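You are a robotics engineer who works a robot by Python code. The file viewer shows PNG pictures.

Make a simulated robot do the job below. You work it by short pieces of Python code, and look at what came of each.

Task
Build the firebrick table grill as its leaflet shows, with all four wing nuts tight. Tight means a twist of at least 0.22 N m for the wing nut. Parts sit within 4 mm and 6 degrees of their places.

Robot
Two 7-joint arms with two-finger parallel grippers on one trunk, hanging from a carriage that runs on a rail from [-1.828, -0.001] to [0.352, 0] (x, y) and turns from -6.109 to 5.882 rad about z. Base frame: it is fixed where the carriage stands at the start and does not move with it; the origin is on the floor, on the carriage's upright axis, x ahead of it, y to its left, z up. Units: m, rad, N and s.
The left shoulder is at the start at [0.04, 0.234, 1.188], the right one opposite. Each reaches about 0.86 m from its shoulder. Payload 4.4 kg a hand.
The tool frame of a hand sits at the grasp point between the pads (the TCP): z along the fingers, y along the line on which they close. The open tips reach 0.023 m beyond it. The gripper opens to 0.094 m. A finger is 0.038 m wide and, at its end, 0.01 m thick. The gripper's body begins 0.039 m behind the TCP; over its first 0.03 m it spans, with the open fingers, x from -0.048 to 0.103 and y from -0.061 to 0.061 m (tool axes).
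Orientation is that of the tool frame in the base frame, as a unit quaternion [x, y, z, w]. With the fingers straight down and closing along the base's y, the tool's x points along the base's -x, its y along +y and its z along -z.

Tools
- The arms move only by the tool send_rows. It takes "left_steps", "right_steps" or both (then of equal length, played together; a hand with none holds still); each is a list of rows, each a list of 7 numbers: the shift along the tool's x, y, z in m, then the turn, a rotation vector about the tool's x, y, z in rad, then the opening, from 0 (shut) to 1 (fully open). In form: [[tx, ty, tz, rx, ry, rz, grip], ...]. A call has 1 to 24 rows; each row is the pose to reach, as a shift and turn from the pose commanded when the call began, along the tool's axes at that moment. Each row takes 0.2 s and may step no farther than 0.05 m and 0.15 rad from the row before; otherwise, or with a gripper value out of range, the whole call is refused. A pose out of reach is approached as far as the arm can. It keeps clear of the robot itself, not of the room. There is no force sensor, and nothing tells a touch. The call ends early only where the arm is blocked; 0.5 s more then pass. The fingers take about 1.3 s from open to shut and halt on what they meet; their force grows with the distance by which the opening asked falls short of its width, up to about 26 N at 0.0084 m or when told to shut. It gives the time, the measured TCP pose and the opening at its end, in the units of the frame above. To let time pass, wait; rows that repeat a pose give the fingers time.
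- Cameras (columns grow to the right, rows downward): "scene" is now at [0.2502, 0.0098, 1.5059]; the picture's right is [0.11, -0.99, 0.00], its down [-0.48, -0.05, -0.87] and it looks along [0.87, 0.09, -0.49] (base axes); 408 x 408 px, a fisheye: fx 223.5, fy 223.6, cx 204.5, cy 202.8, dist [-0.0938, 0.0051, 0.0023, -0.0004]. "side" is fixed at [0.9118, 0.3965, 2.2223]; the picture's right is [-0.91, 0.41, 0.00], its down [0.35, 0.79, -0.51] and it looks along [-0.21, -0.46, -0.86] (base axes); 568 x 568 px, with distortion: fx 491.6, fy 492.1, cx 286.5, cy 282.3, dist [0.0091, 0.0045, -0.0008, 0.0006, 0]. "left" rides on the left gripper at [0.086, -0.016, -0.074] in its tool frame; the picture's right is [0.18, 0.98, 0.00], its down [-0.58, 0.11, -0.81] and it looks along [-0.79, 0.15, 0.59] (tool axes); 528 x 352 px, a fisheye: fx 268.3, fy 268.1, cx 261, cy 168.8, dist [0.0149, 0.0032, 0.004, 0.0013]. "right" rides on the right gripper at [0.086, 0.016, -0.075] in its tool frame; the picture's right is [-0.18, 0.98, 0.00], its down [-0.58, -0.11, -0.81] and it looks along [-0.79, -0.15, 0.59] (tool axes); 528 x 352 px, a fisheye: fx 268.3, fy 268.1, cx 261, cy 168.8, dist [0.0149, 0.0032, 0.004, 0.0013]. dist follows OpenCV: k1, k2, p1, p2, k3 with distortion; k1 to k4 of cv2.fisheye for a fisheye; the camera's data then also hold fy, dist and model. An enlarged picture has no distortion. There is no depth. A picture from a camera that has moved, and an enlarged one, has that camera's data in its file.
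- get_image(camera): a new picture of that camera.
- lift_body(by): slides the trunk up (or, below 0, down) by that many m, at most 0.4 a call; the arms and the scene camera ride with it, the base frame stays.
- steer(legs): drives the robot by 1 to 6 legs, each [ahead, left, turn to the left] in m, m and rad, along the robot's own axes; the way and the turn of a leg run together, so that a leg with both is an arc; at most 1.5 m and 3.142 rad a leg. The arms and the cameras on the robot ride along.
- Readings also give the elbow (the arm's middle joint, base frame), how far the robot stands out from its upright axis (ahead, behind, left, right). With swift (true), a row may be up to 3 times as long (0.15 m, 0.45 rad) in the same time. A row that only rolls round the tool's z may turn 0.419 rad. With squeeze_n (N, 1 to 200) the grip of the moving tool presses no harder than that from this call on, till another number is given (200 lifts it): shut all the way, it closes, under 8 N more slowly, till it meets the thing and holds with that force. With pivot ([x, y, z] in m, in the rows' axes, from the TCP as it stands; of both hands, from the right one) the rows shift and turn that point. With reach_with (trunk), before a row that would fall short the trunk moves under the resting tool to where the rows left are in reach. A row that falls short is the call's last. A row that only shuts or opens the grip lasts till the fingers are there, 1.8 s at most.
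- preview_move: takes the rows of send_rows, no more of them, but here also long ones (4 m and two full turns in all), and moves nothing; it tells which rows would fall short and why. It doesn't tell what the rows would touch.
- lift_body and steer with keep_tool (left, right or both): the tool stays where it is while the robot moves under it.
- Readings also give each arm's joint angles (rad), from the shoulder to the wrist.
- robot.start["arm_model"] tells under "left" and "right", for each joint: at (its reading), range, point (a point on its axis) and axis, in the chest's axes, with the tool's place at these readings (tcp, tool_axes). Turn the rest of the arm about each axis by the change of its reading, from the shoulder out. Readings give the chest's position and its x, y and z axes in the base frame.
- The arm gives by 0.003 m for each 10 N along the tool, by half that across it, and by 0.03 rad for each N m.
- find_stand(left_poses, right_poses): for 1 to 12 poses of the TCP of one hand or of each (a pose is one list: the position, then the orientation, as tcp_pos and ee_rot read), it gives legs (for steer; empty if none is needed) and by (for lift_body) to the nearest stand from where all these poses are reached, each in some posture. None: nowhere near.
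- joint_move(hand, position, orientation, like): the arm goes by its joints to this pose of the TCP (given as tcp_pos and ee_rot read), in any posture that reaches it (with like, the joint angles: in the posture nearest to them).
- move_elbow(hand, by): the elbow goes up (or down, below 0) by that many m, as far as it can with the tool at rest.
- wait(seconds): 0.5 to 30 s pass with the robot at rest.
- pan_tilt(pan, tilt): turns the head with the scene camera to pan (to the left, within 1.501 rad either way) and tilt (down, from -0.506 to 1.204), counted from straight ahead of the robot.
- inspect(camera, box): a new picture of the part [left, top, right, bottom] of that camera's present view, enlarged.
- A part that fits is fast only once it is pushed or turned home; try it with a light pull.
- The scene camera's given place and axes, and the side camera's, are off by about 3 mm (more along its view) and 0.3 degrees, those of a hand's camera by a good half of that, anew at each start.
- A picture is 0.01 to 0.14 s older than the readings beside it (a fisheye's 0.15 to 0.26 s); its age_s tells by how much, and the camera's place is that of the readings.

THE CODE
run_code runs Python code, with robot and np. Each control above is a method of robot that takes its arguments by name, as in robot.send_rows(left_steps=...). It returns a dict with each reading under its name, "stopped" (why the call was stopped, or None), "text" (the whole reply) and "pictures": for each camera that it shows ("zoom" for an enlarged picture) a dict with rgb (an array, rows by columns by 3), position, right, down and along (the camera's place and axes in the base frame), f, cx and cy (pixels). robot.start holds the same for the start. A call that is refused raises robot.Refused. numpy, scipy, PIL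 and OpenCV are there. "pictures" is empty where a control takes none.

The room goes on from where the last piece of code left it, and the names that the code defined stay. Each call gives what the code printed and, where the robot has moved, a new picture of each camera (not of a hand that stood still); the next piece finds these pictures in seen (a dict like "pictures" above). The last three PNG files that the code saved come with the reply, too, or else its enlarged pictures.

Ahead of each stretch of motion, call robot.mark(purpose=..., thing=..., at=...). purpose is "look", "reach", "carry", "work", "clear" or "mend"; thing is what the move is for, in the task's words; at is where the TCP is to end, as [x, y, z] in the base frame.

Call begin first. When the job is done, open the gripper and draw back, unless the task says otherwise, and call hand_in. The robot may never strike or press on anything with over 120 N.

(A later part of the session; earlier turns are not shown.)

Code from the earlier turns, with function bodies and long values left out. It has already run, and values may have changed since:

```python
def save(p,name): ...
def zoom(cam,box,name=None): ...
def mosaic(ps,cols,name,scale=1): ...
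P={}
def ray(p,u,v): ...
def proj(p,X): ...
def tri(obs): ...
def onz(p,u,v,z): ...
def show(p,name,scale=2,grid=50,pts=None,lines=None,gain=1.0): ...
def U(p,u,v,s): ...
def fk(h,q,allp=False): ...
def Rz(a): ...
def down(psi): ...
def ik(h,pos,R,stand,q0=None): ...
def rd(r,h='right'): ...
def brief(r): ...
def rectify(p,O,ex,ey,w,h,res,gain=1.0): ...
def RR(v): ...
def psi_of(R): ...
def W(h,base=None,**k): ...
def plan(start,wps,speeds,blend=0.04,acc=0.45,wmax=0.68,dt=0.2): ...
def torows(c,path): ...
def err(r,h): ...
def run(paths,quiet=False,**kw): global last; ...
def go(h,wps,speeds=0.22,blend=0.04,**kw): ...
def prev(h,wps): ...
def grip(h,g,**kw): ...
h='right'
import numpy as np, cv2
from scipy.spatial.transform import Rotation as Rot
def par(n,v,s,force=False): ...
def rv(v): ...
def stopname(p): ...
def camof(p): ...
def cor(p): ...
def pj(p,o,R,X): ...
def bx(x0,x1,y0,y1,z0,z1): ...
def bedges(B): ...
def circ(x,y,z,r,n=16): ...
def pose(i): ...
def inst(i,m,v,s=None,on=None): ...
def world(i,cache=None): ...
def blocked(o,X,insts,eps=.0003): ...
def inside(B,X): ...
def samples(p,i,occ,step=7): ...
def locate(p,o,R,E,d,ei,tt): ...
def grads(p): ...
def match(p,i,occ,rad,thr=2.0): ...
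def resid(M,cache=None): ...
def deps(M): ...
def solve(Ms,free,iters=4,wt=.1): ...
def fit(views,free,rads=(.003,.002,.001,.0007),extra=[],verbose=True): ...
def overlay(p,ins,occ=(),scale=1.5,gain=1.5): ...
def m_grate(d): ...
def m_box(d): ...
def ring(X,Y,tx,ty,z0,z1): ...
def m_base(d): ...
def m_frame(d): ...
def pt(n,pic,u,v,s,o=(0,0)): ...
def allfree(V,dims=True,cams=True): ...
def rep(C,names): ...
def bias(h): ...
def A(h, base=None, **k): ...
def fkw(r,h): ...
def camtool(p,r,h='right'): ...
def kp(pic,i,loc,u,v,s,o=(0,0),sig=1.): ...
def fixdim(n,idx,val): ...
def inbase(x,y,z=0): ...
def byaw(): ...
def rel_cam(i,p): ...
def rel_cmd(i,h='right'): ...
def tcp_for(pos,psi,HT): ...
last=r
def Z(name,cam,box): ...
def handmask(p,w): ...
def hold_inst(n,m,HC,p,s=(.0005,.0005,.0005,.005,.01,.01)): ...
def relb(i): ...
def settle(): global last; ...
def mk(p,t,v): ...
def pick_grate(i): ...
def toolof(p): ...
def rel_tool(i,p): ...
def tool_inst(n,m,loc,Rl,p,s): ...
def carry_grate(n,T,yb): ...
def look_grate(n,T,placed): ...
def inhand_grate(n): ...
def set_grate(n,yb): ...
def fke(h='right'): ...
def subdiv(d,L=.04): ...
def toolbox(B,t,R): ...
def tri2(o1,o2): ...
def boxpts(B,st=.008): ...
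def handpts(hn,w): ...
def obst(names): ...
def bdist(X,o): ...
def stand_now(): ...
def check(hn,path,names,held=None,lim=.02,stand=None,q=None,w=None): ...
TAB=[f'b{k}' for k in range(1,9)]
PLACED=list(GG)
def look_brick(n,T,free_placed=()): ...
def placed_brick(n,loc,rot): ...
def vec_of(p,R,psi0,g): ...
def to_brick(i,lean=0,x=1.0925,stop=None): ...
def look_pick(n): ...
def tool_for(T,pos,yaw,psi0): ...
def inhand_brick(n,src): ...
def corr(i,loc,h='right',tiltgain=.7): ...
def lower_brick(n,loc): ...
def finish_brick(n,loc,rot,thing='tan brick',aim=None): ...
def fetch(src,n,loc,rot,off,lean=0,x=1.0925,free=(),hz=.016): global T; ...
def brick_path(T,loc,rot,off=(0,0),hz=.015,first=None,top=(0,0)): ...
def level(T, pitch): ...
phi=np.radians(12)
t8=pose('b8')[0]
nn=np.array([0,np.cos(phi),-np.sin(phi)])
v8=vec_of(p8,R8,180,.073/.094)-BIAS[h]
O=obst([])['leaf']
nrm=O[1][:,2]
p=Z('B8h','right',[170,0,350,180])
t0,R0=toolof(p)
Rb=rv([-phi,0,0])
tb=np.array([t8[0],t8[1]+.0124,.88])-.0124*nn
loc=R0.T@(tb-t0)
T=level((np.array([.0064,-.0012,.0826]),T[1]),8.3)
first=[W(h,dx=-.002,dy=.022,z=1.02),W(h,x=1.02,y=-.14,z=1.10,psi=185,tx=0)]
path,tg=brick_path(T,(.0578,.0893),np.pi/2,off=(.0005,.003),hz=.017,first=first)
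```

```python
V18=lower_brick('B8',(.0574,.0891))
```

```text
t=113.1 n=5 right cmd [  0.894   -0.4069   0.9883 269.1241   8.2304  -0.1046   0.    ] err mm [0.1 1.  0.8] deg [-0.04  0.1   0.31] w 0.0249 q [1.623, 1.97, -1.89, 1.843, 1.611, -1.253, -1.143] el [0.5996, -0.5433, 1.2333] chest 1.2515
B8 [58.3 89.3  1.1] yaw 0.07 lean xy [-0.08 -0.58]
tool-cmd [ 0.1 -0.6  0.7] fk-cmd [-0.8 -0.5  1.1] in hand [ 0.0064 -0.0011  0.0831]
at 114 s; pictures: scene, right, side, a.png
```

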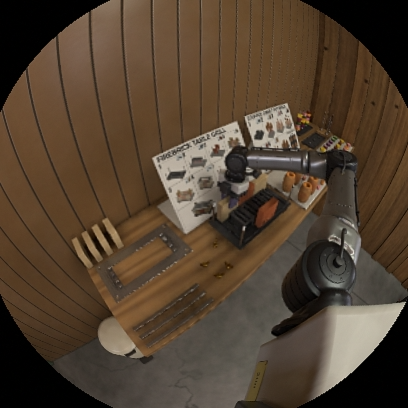

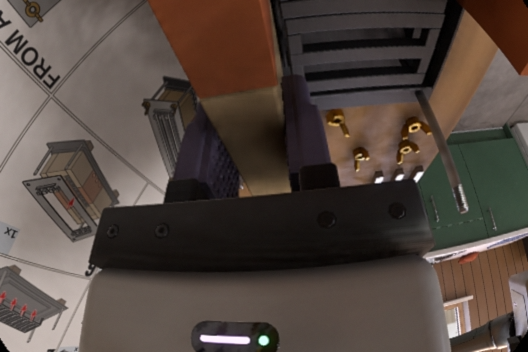

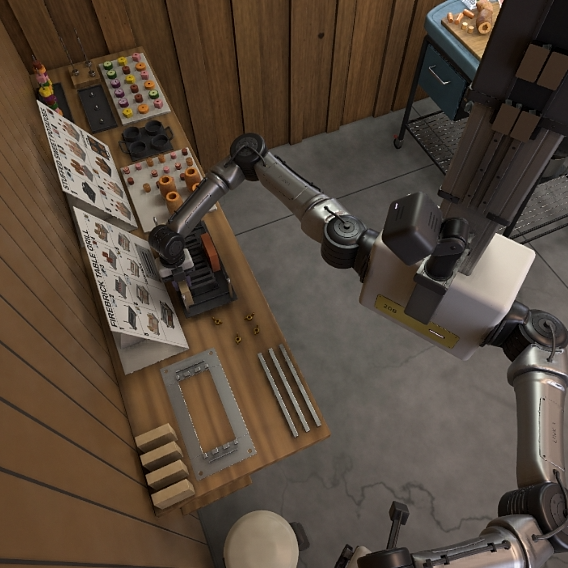

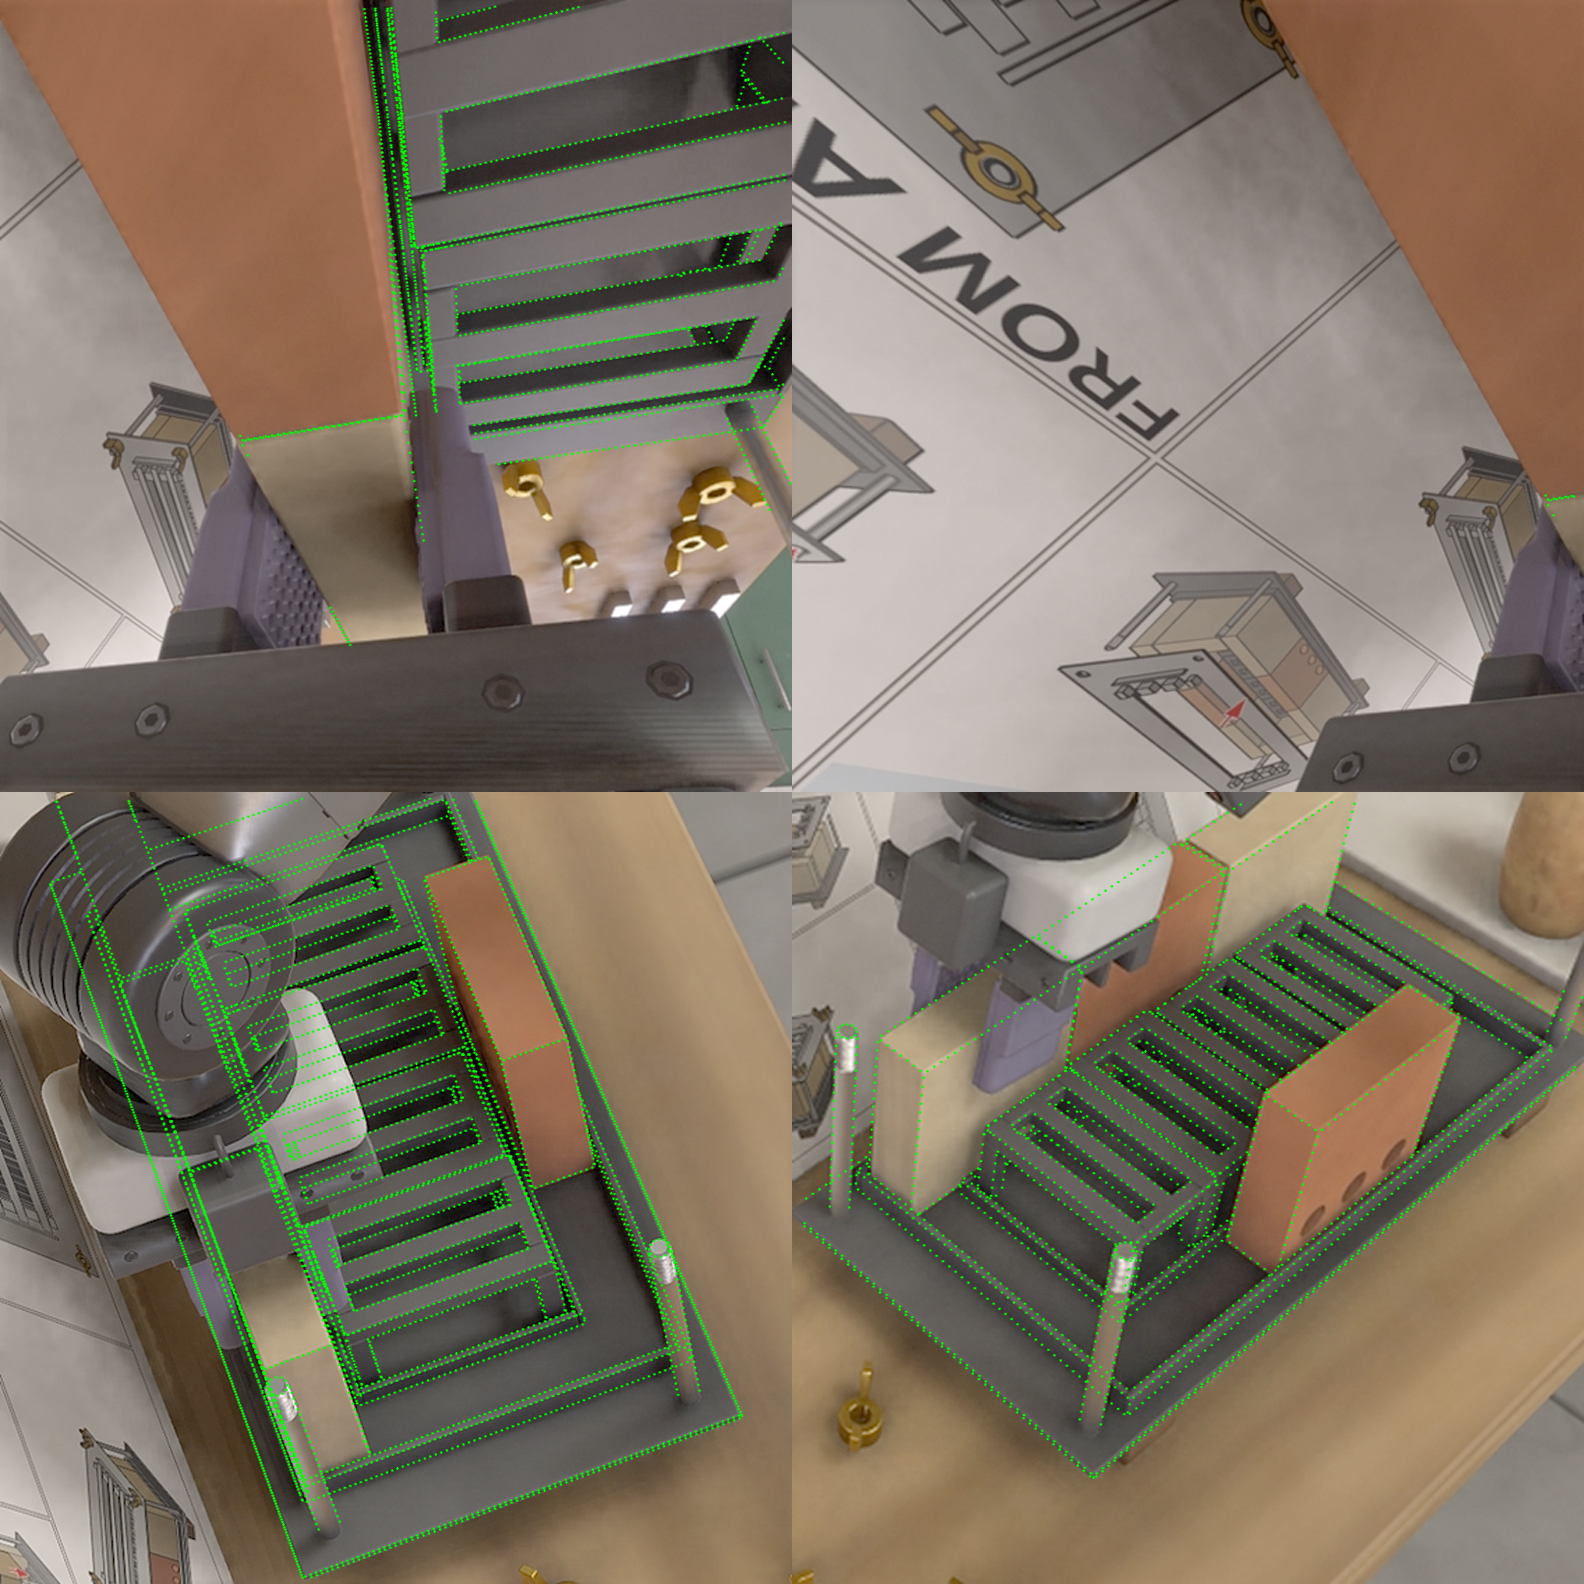

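```python
def fetch(src,n,loc,rot,off,top=(0,0),lean=0,x=1.0925,free=(),hz=.017):
    global T
    path,wp,v=to_brick(src,lean,x);check(h,path,TAB+['base','frame']+PLACED,lim=.012)
    mk('reach','tan brick',v);run({h:path});grip(h,0.0,quiet=True)
    assert abs(last['right_width']-.025)<.001
    T=level(inhand_brick(n,src),lean+.4);TAB.remove(src)
    path,tg=brick_path(T,loc,rot,off=off,hz=hz,top=top)
    check(h,path,TAB+['base','frame']+PLACED,held=('brick',T[0],T[1],.025),lim=.012)
    mk('carry','tan brick',tg);run({h:path});settle()
    return look_brick(n,T,free)
finish_brick('B8',(.058,.0892),np.pi/2,aim=(.058,.0893))
V19=fetch('b4','B4',(-.0578,-.0889),np.pi/2,(-.0005,-.003),top=(-.002,-.004),free=['B5','B6','B7','B8'])
```

```text
ikerr 0.000 q [ 1.42  0.82 -1.68  1.16  1.57 -1.33  0.9 ] n 21 ['fing-b3 3@20', 'fing-b4 6@20', 'fing-B8 6@0']
t=119.7 n=21 right cmd [  1.0925  -0.0157   0.965  180.3      0.16     0.       0.4043] err mm [-2.8  0.3 -1.4] deg [-0.04 -0.23  0.04] w 0.0378 q [1.407, 0.831, -1.663, 1.169, 1.55, -1.328, 0.908] el [0.8745, -0.2466, 1.2034] chest 1.2516
B4h:B4 179/189 0.4;
in hand [-0.0059 -0.0013  0.083 ] [0.1235 0.9425 0.2882]
ikerr 0.000 q [ 1.8   2.38 -1.81  1.74  1.4  -1.53 -1.6 ] n 25 ['held-table 10@0', 'held-base 6@24', 'held-G1 6@24', 'held-G2 6@24', 'held-B7 5@24']
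t=126.3 n=25 right cmd [  0.7741  -0.588    1.0047 269.3932   0.5599  -0.0063   0.    ] err mm [ 0.2  0.8 -1.1] deg [ 0.09  0.   -0.2 ] w 0.0248 q [1.721, 2.367, -1.81, 1.745, 1.45, -1.457, -1.595] el [0.454, -0.5461, 1.2059] chest 1.2494
B5 [58.2  0.2  0.3] yaw 0.32 lean xy [-0.02 -0.01]
B6 [ 57.1 -88.9  -0.1] yaw -0.45 lean xy [-0.  0.]
B7 [-57.1   0.3   0.5] yaw 0.02 lean xy [-0.06 -0.02]
B8 [58.4 88.   0.3] yaw 0.06 lean xy [-0.01 -0.02]
B4 [-58.3 -90.3  13.6] yaw 0.04 lean xy [ 0.09 -0.4 ]
tool-cmd [ 0.2  1.6 -3.1] fk-cmd [-0.2  1.  -2.3] in hand [-0.006  -0.0011  0.0833]
at 127 s; pictures: scene, right, side, a.png
```

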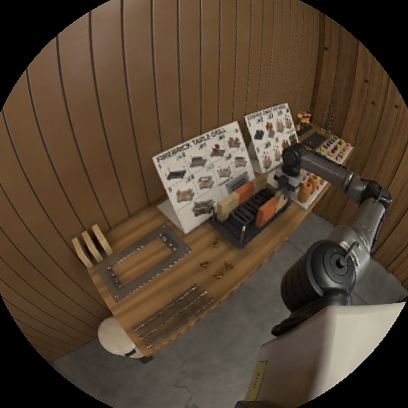

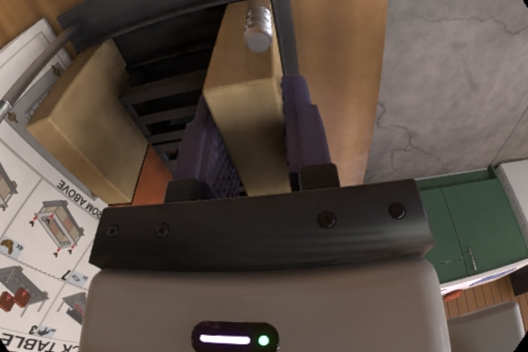

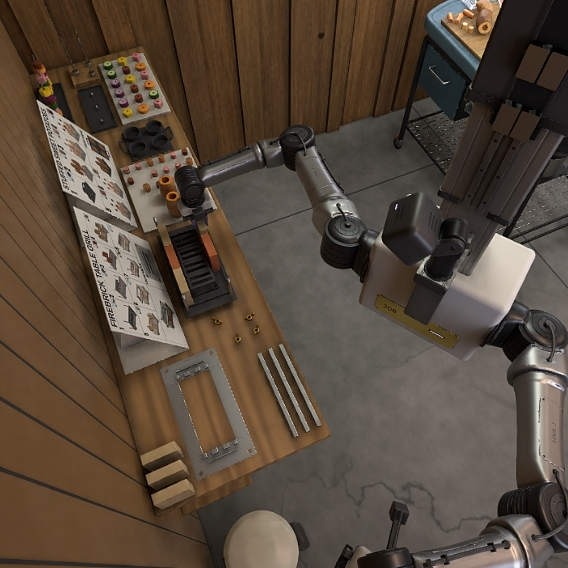

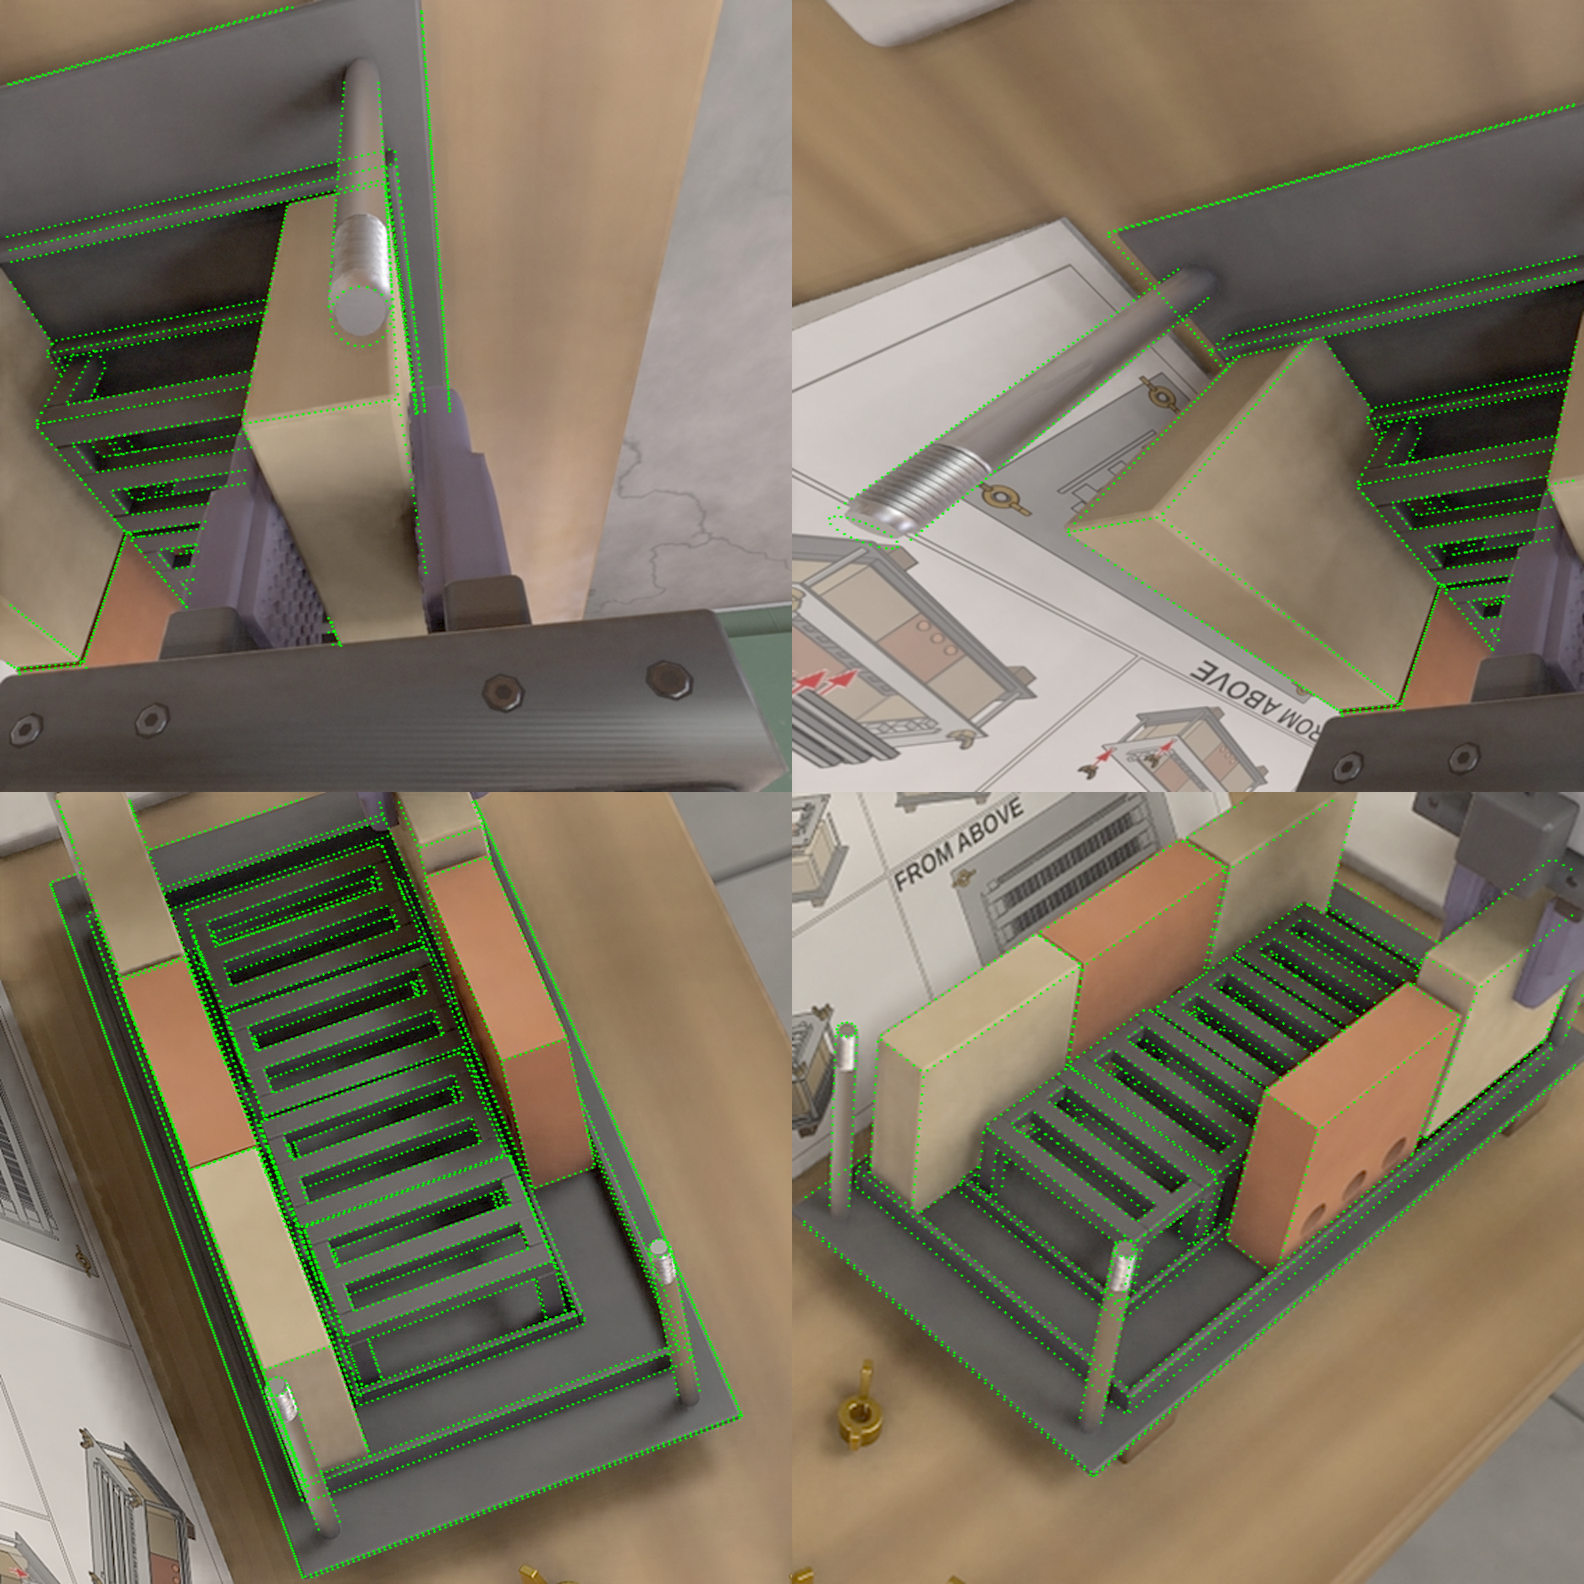

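```python
_plan0=plan
def plan(start,wps,speeds,blend=0.04,**k):
    p=_plan0(start,wps,speeds,blend,**k)
    if 24<len(p)<=28:
        d=_plan0(start,wps,speeds,blend,**dict(k,dt=.01));d=np.vstack([start,d])
        # retime into one call, within the row limits
        dd=np.diff(d,axis=0);c=np.maximum(np.linalg.norm(dd[:,:3],axis=1)/.048,np.radians(np.linalg.norm(dd[:,3:6],axis=1))/.142)
        for f in np.linspace(1,.4,61):
            T_=np.r_[0,np.cumsum(np.maximum(c,.05*f))]
            if T_[-1]<=24: return np.stack([np.interp(np.arange(1,25)*T_[-1]/24,T_,d[:,j]) for j in range(7)],1)
    return p
V20=lower_brick('B4',(-.0577,-.0887))
```

```text
t=127.8 n=4 right cmd [  0.7747  -0.586    0.9922 269.3553   0.2779  -0.066    0.    ] err mm [ 0.3 -0.5  7.9] deg [-0.44  0.23 -0.17] w 0.0248 q [1.717, 2.365, -1.824, 1.752, 1.438, -1.445, -1.581] el [0.4557, -0.5454, 1.207] chest 1.2498
B4 [-57.5 -90.2  10.4] yaw -0.04 lean xy [0.04 0.16]
tool-cmd [0.8 1.2 5.9] fk-cmd [-0.6  0.1  6.2] in hand [-0.0056 -0.001   0.0829]
at 128 s; pictures: scene, right, side, a.png
```

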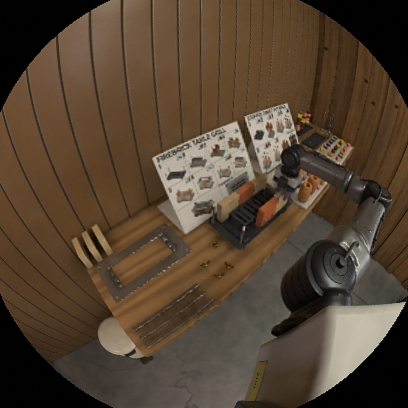

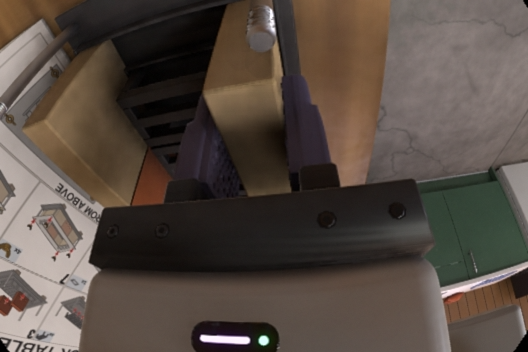

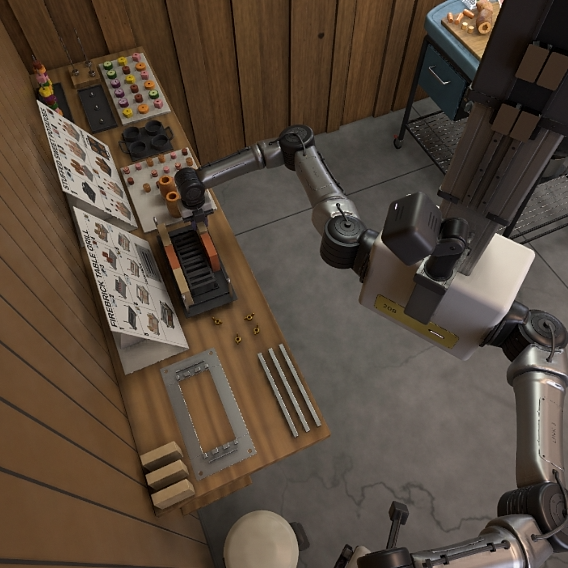

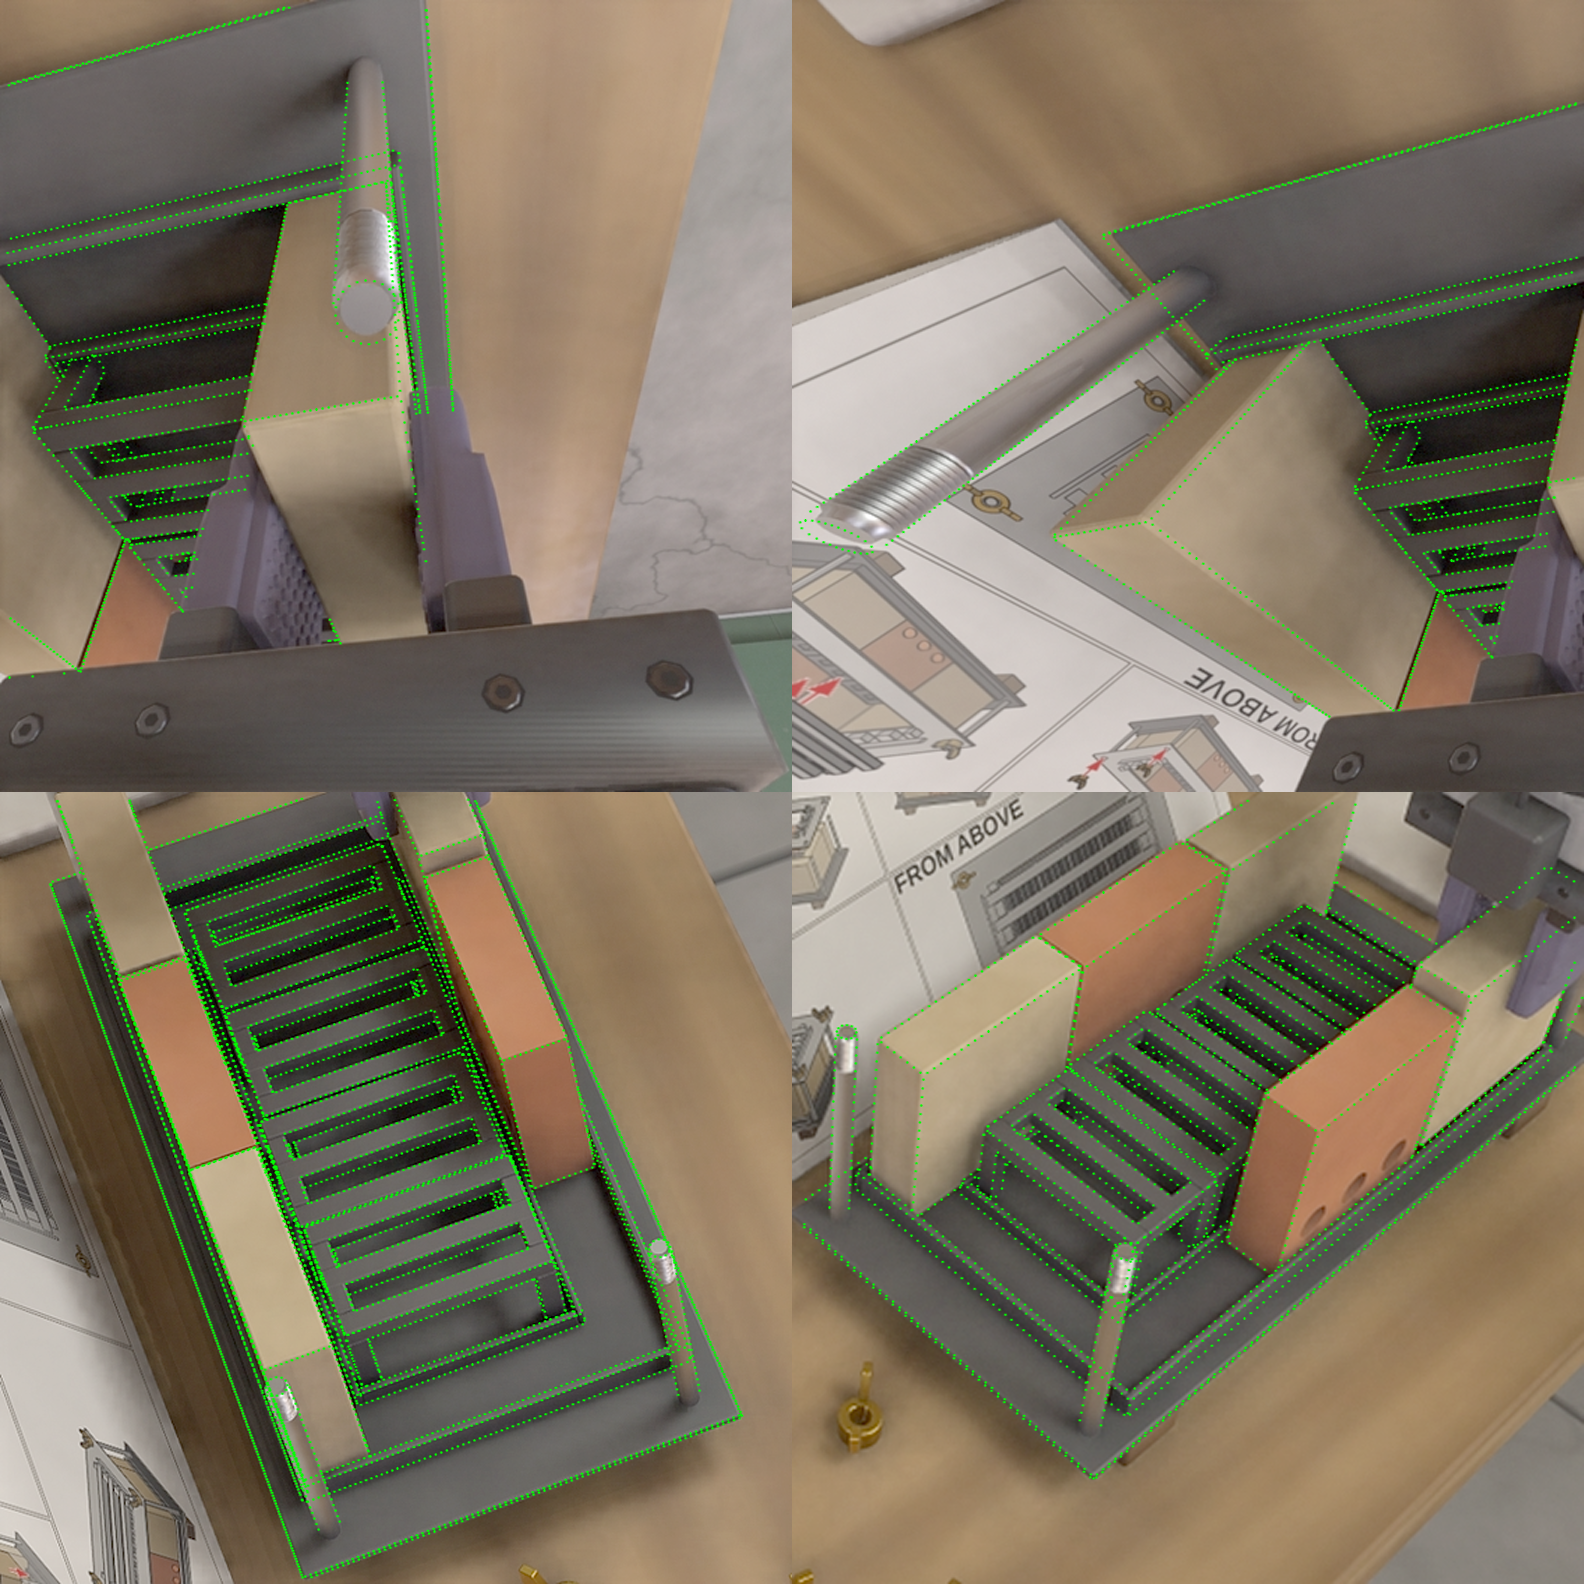

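```python
T=rel_tool('B4',P['B4a']);v=W(h,z=1.0035,dy=.0010,tx=.45);mk('mend','tan brick',v)
go(h,[W(h,z=1.002),v],[.03,.012],blend=.0005);settle();V21=look_brick('B4',T)
```

```text
t=129.2 n=3 right cmd [  0.7747  -0.585    1.0035 269.3553   0.45    -0.066    0.    ] err mm [-0.8 -2.5  0.6] deg [-0.21  0.15 -0.  ] w 0.0248 q [1.71, 2.365, -1.808, 1.747, 1.452, -1.452, -1.592] el [0.4535, -0.5458, 1.2066] chest 1.2493
B4 [-58.2 -91.4  15. ] yaw -0.21 lean xy [-0.07 -0.16]
tool-cmd [-0.2 -1.5 -1.1] fk-cmd [-0.8 -2.1 -0.2] in hand [-0.0054 -0.0011  0.0828]
at 130 s; pictures: scene, right, side, a.png
```

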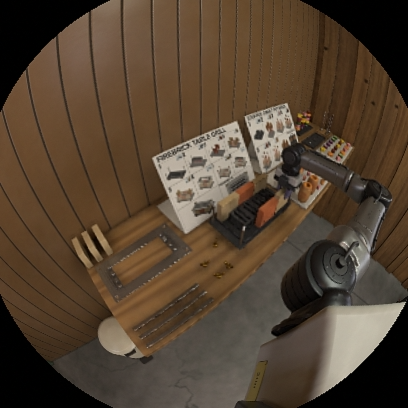

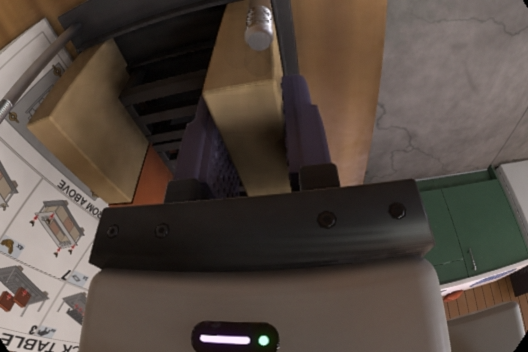

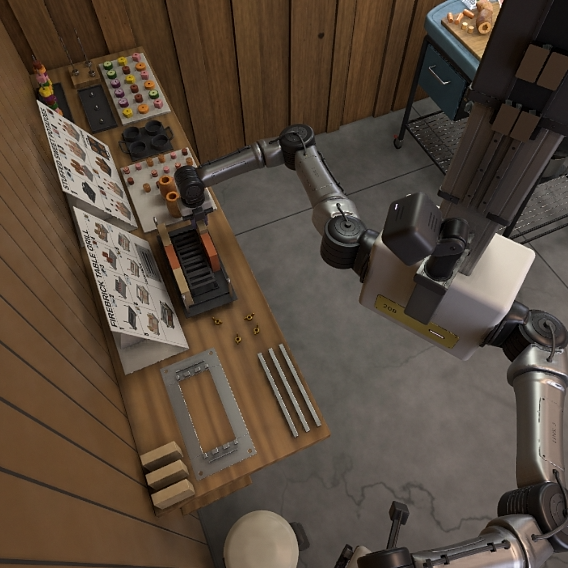

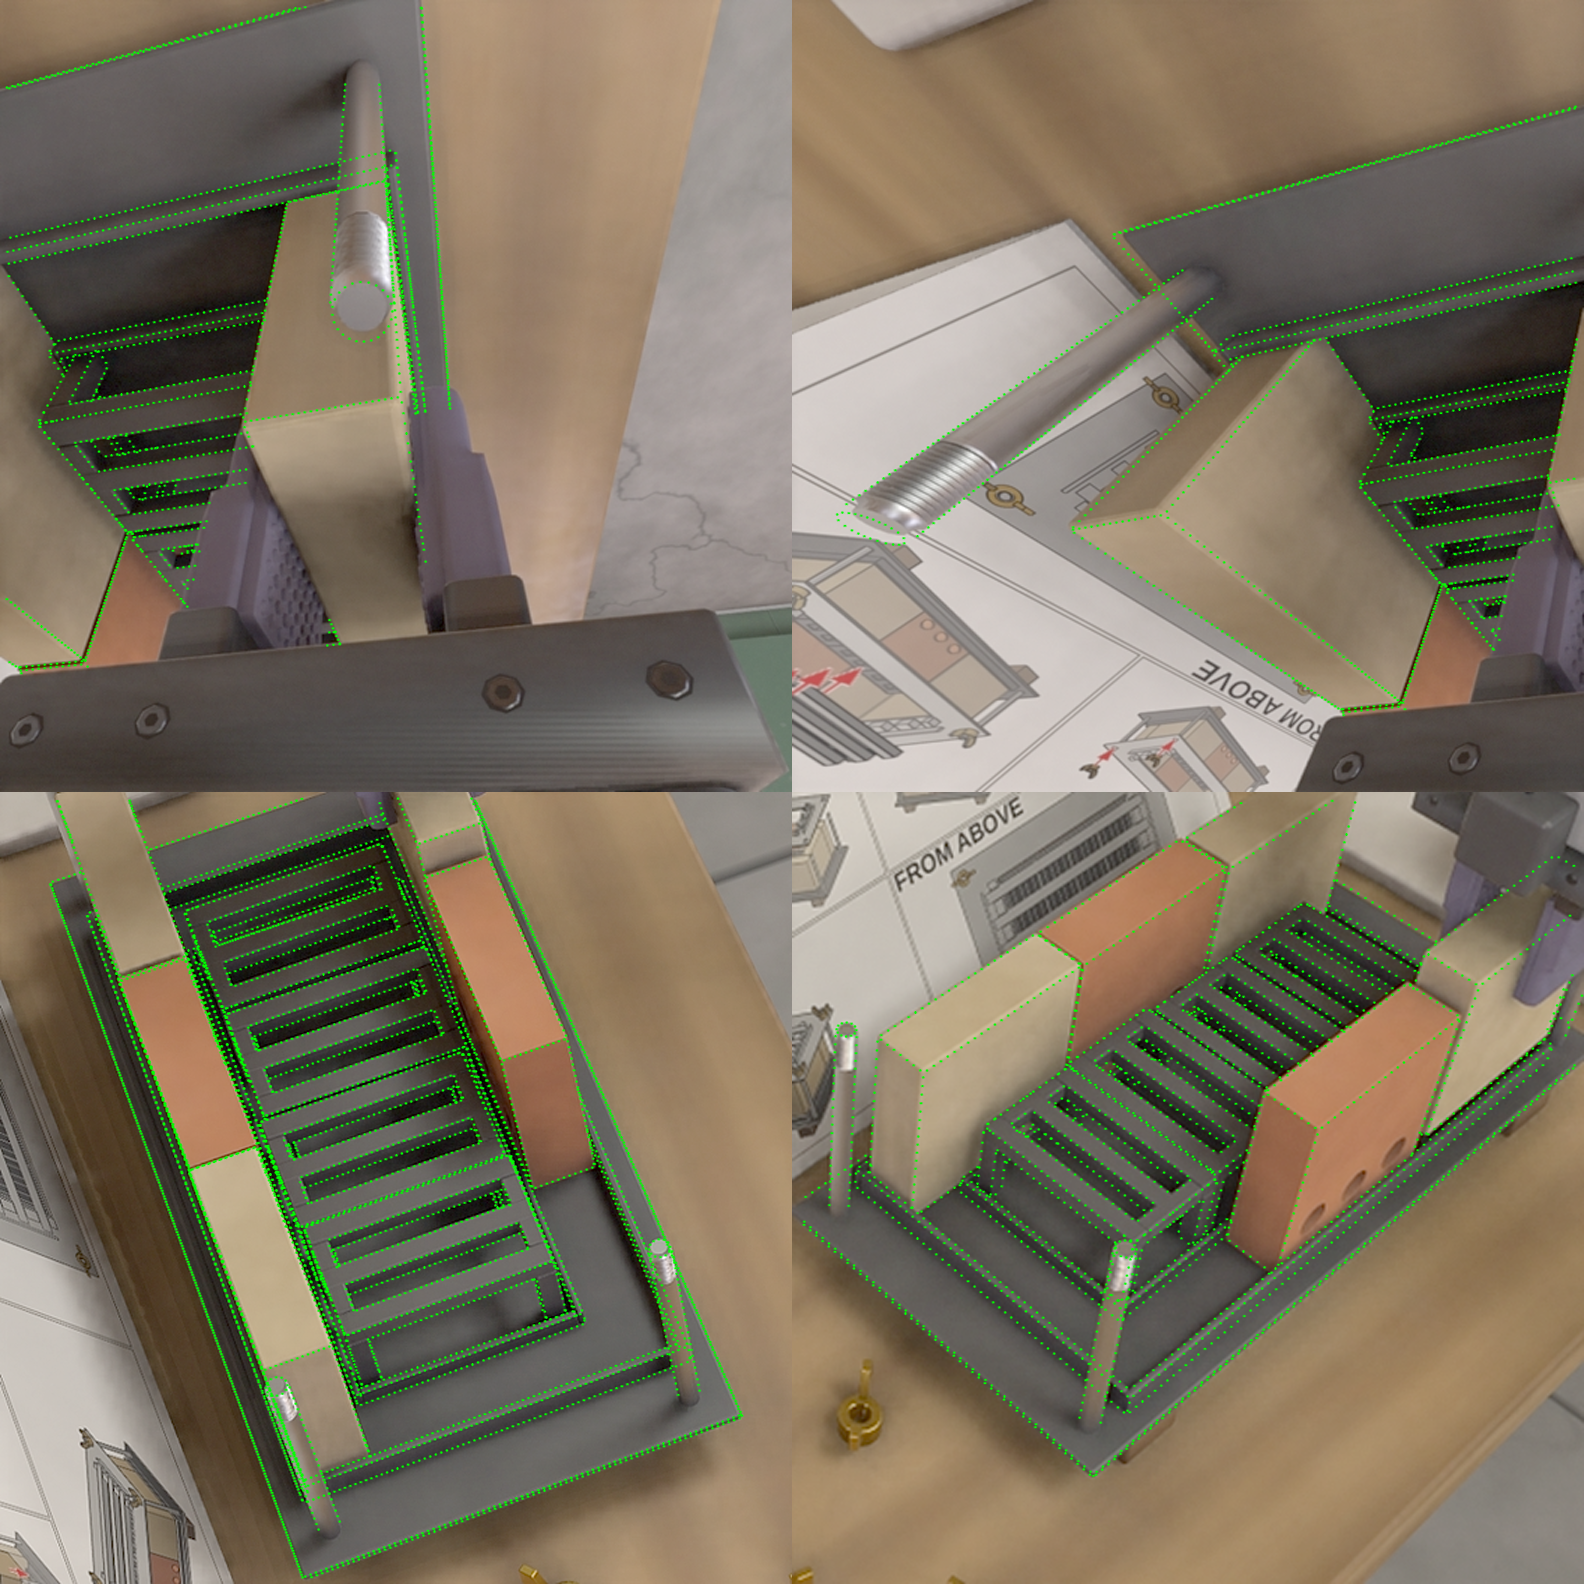

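```python
T=rel_tool('B4',P['B4a']);v=corr('B4',(-.0575,-.0886,.0125),tiltgain=0);mk('carry','tan brick',v)
go(h,[v],.012);settle();V22=look_brick('B4',T)
```

```text
t=130.6 n=2 right cmd [  0.7755  -0.5822   1.001  269.5642   0.4502  -0.0644   0.    ] err mm [ 0.6 -1.6 -0.2] deg [-0.21  0.14  0.11] w 0.0248 q [1.71, 2.363, -1.82, 1.756, 1.447, -1.443, -1.587] el [0.4558, -0.5475, 1.2099] chest 1.2494
B4 [-57.3 -88.   11.7] yaw 0.23 lean xy [-0.08 -0.07]
tool-cmd [ 0.2 -0.7 -2. ] fk-cmd [-0.1 -0.7 -0.9] in hand [-0.0053 -0.001   0.0826]
at 131 s; pictures: scene, right, side, a.png
```

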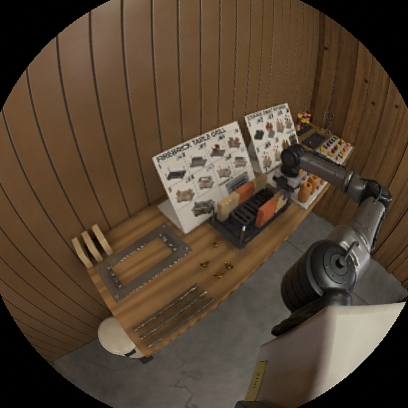

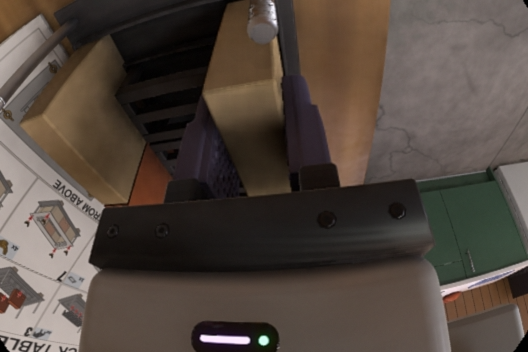

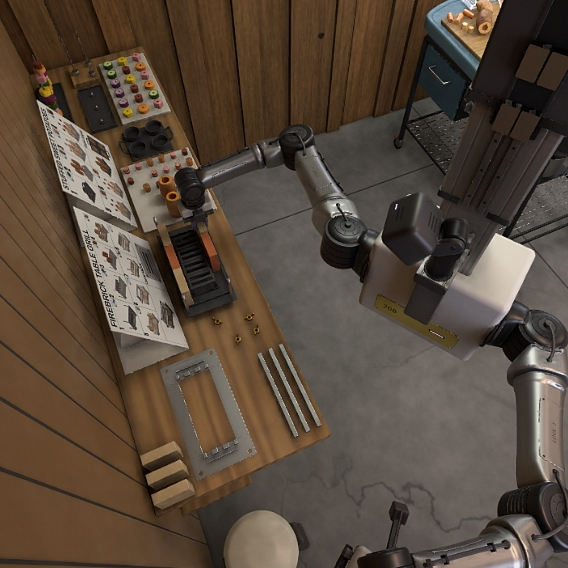

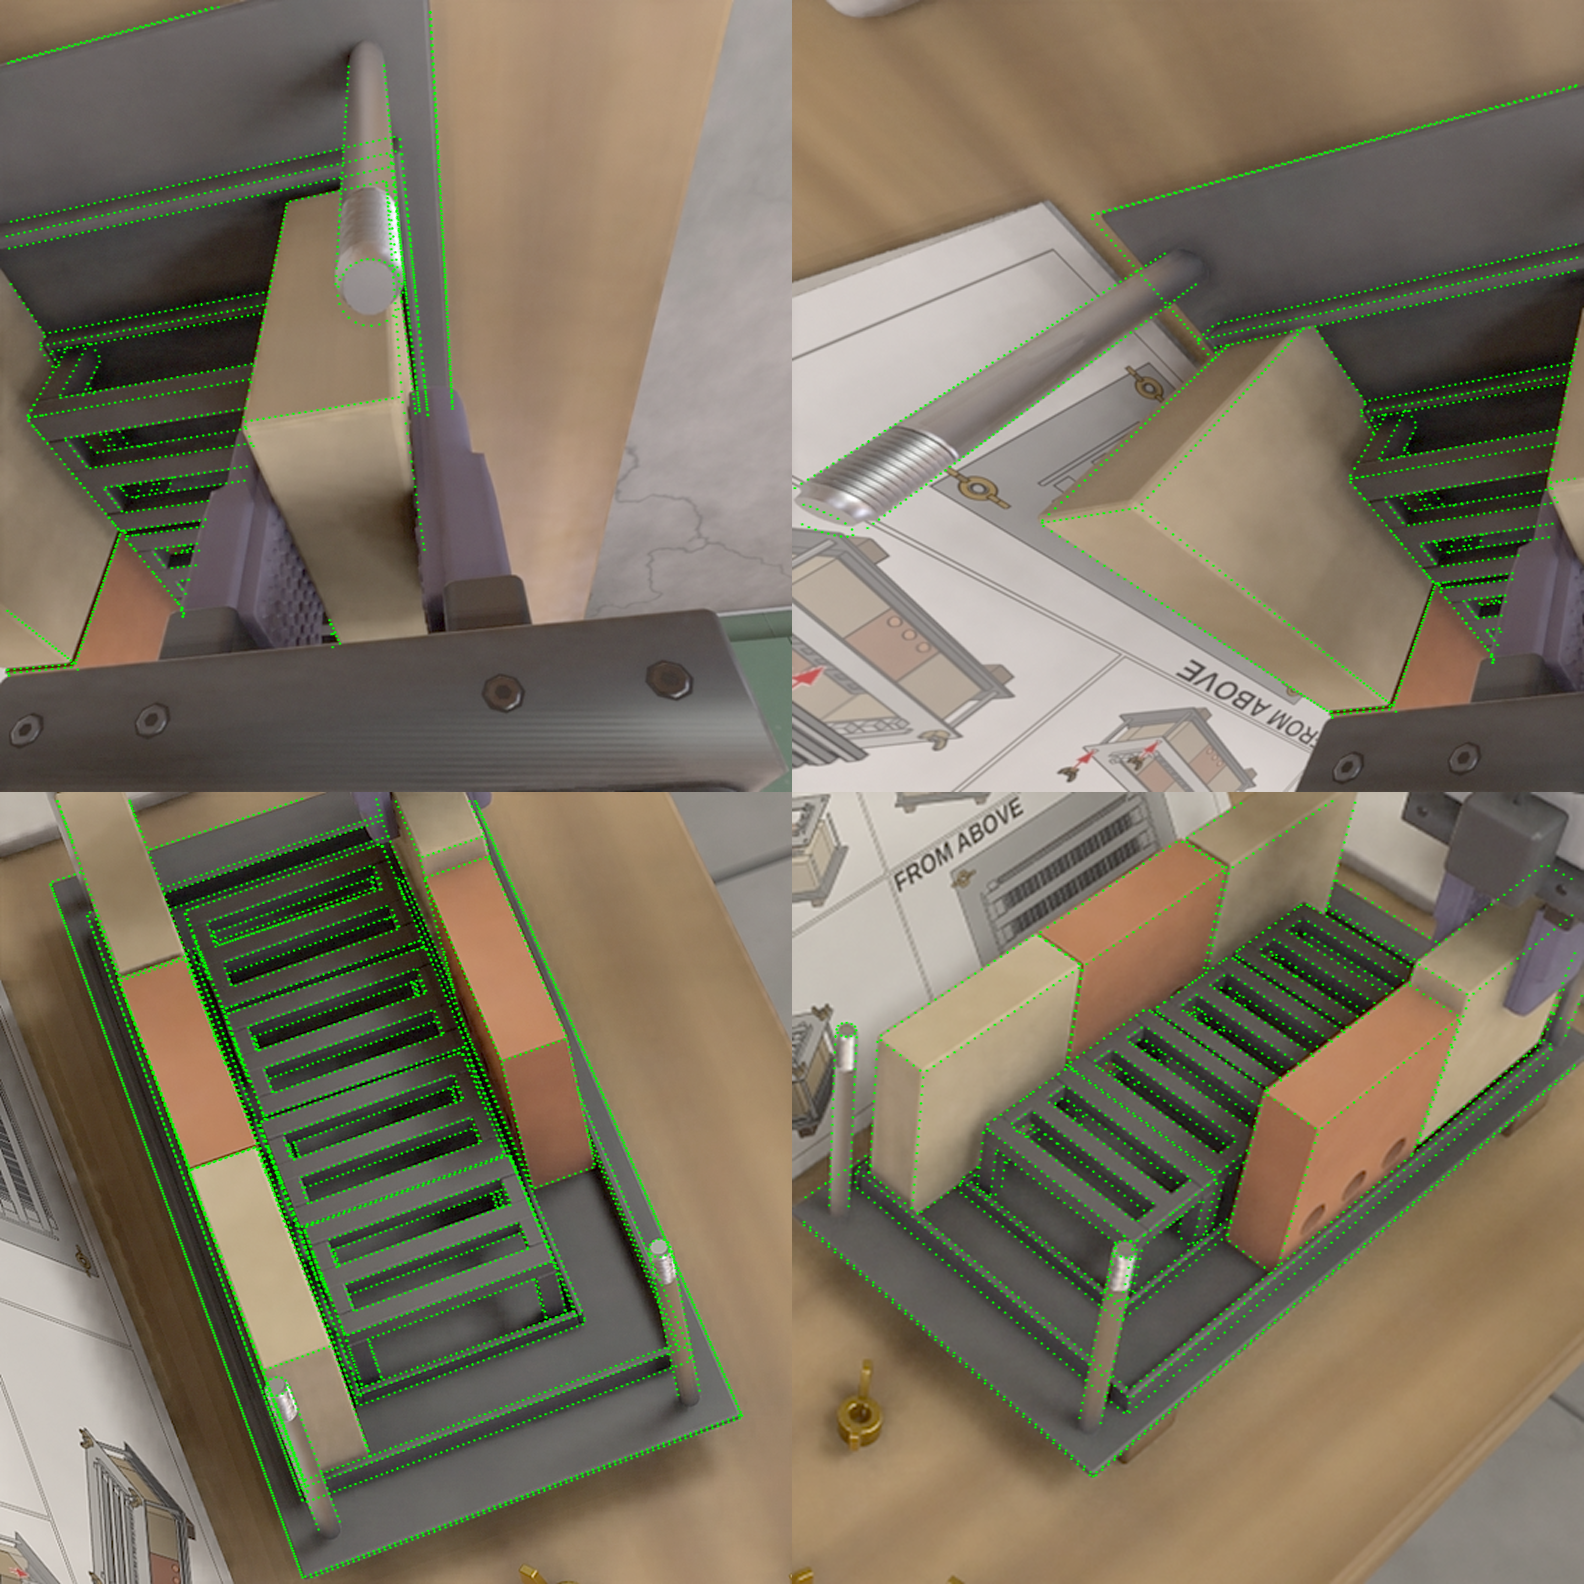

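```python
T=rel_tool('B4',P['B4a']);v=corr('B4',(-.0576,-.0886,.0003),tiltgain=0)
go(h,[v],.025);settle();V23=look_brick('B4',T,['B7'])
```

```text
t=131.9 n=3 right cmd [  0.7751  -0.5828   0.9896 269.331    0.45    -0.0662   0.    ] err mm [-1.7  0.3  0.3] deg [-0.21  0.15 -0.14] w 0.0248 q [1.717, 2.363, -1.848, 1.751, 1.438, -1.421, -1.58] el [0.4537, -0.5487, 1.2031] chest 1.2494
B7 [-57.1   0.6   0.4] yaw 0.09 lean xy [-0.05 -0.02]
B4 [-58.3 -87.5   1.5] yaw -0.28 lean xy [-0.22 -0.22]
tool-cmd [-0.7  0.3 -1. ] fk-cmd [-1.9 -0.7  0. ] in hand [-0.0054 -0.0012  0.0824]
at 132 s; pictures: scene, right, side, a.png
```

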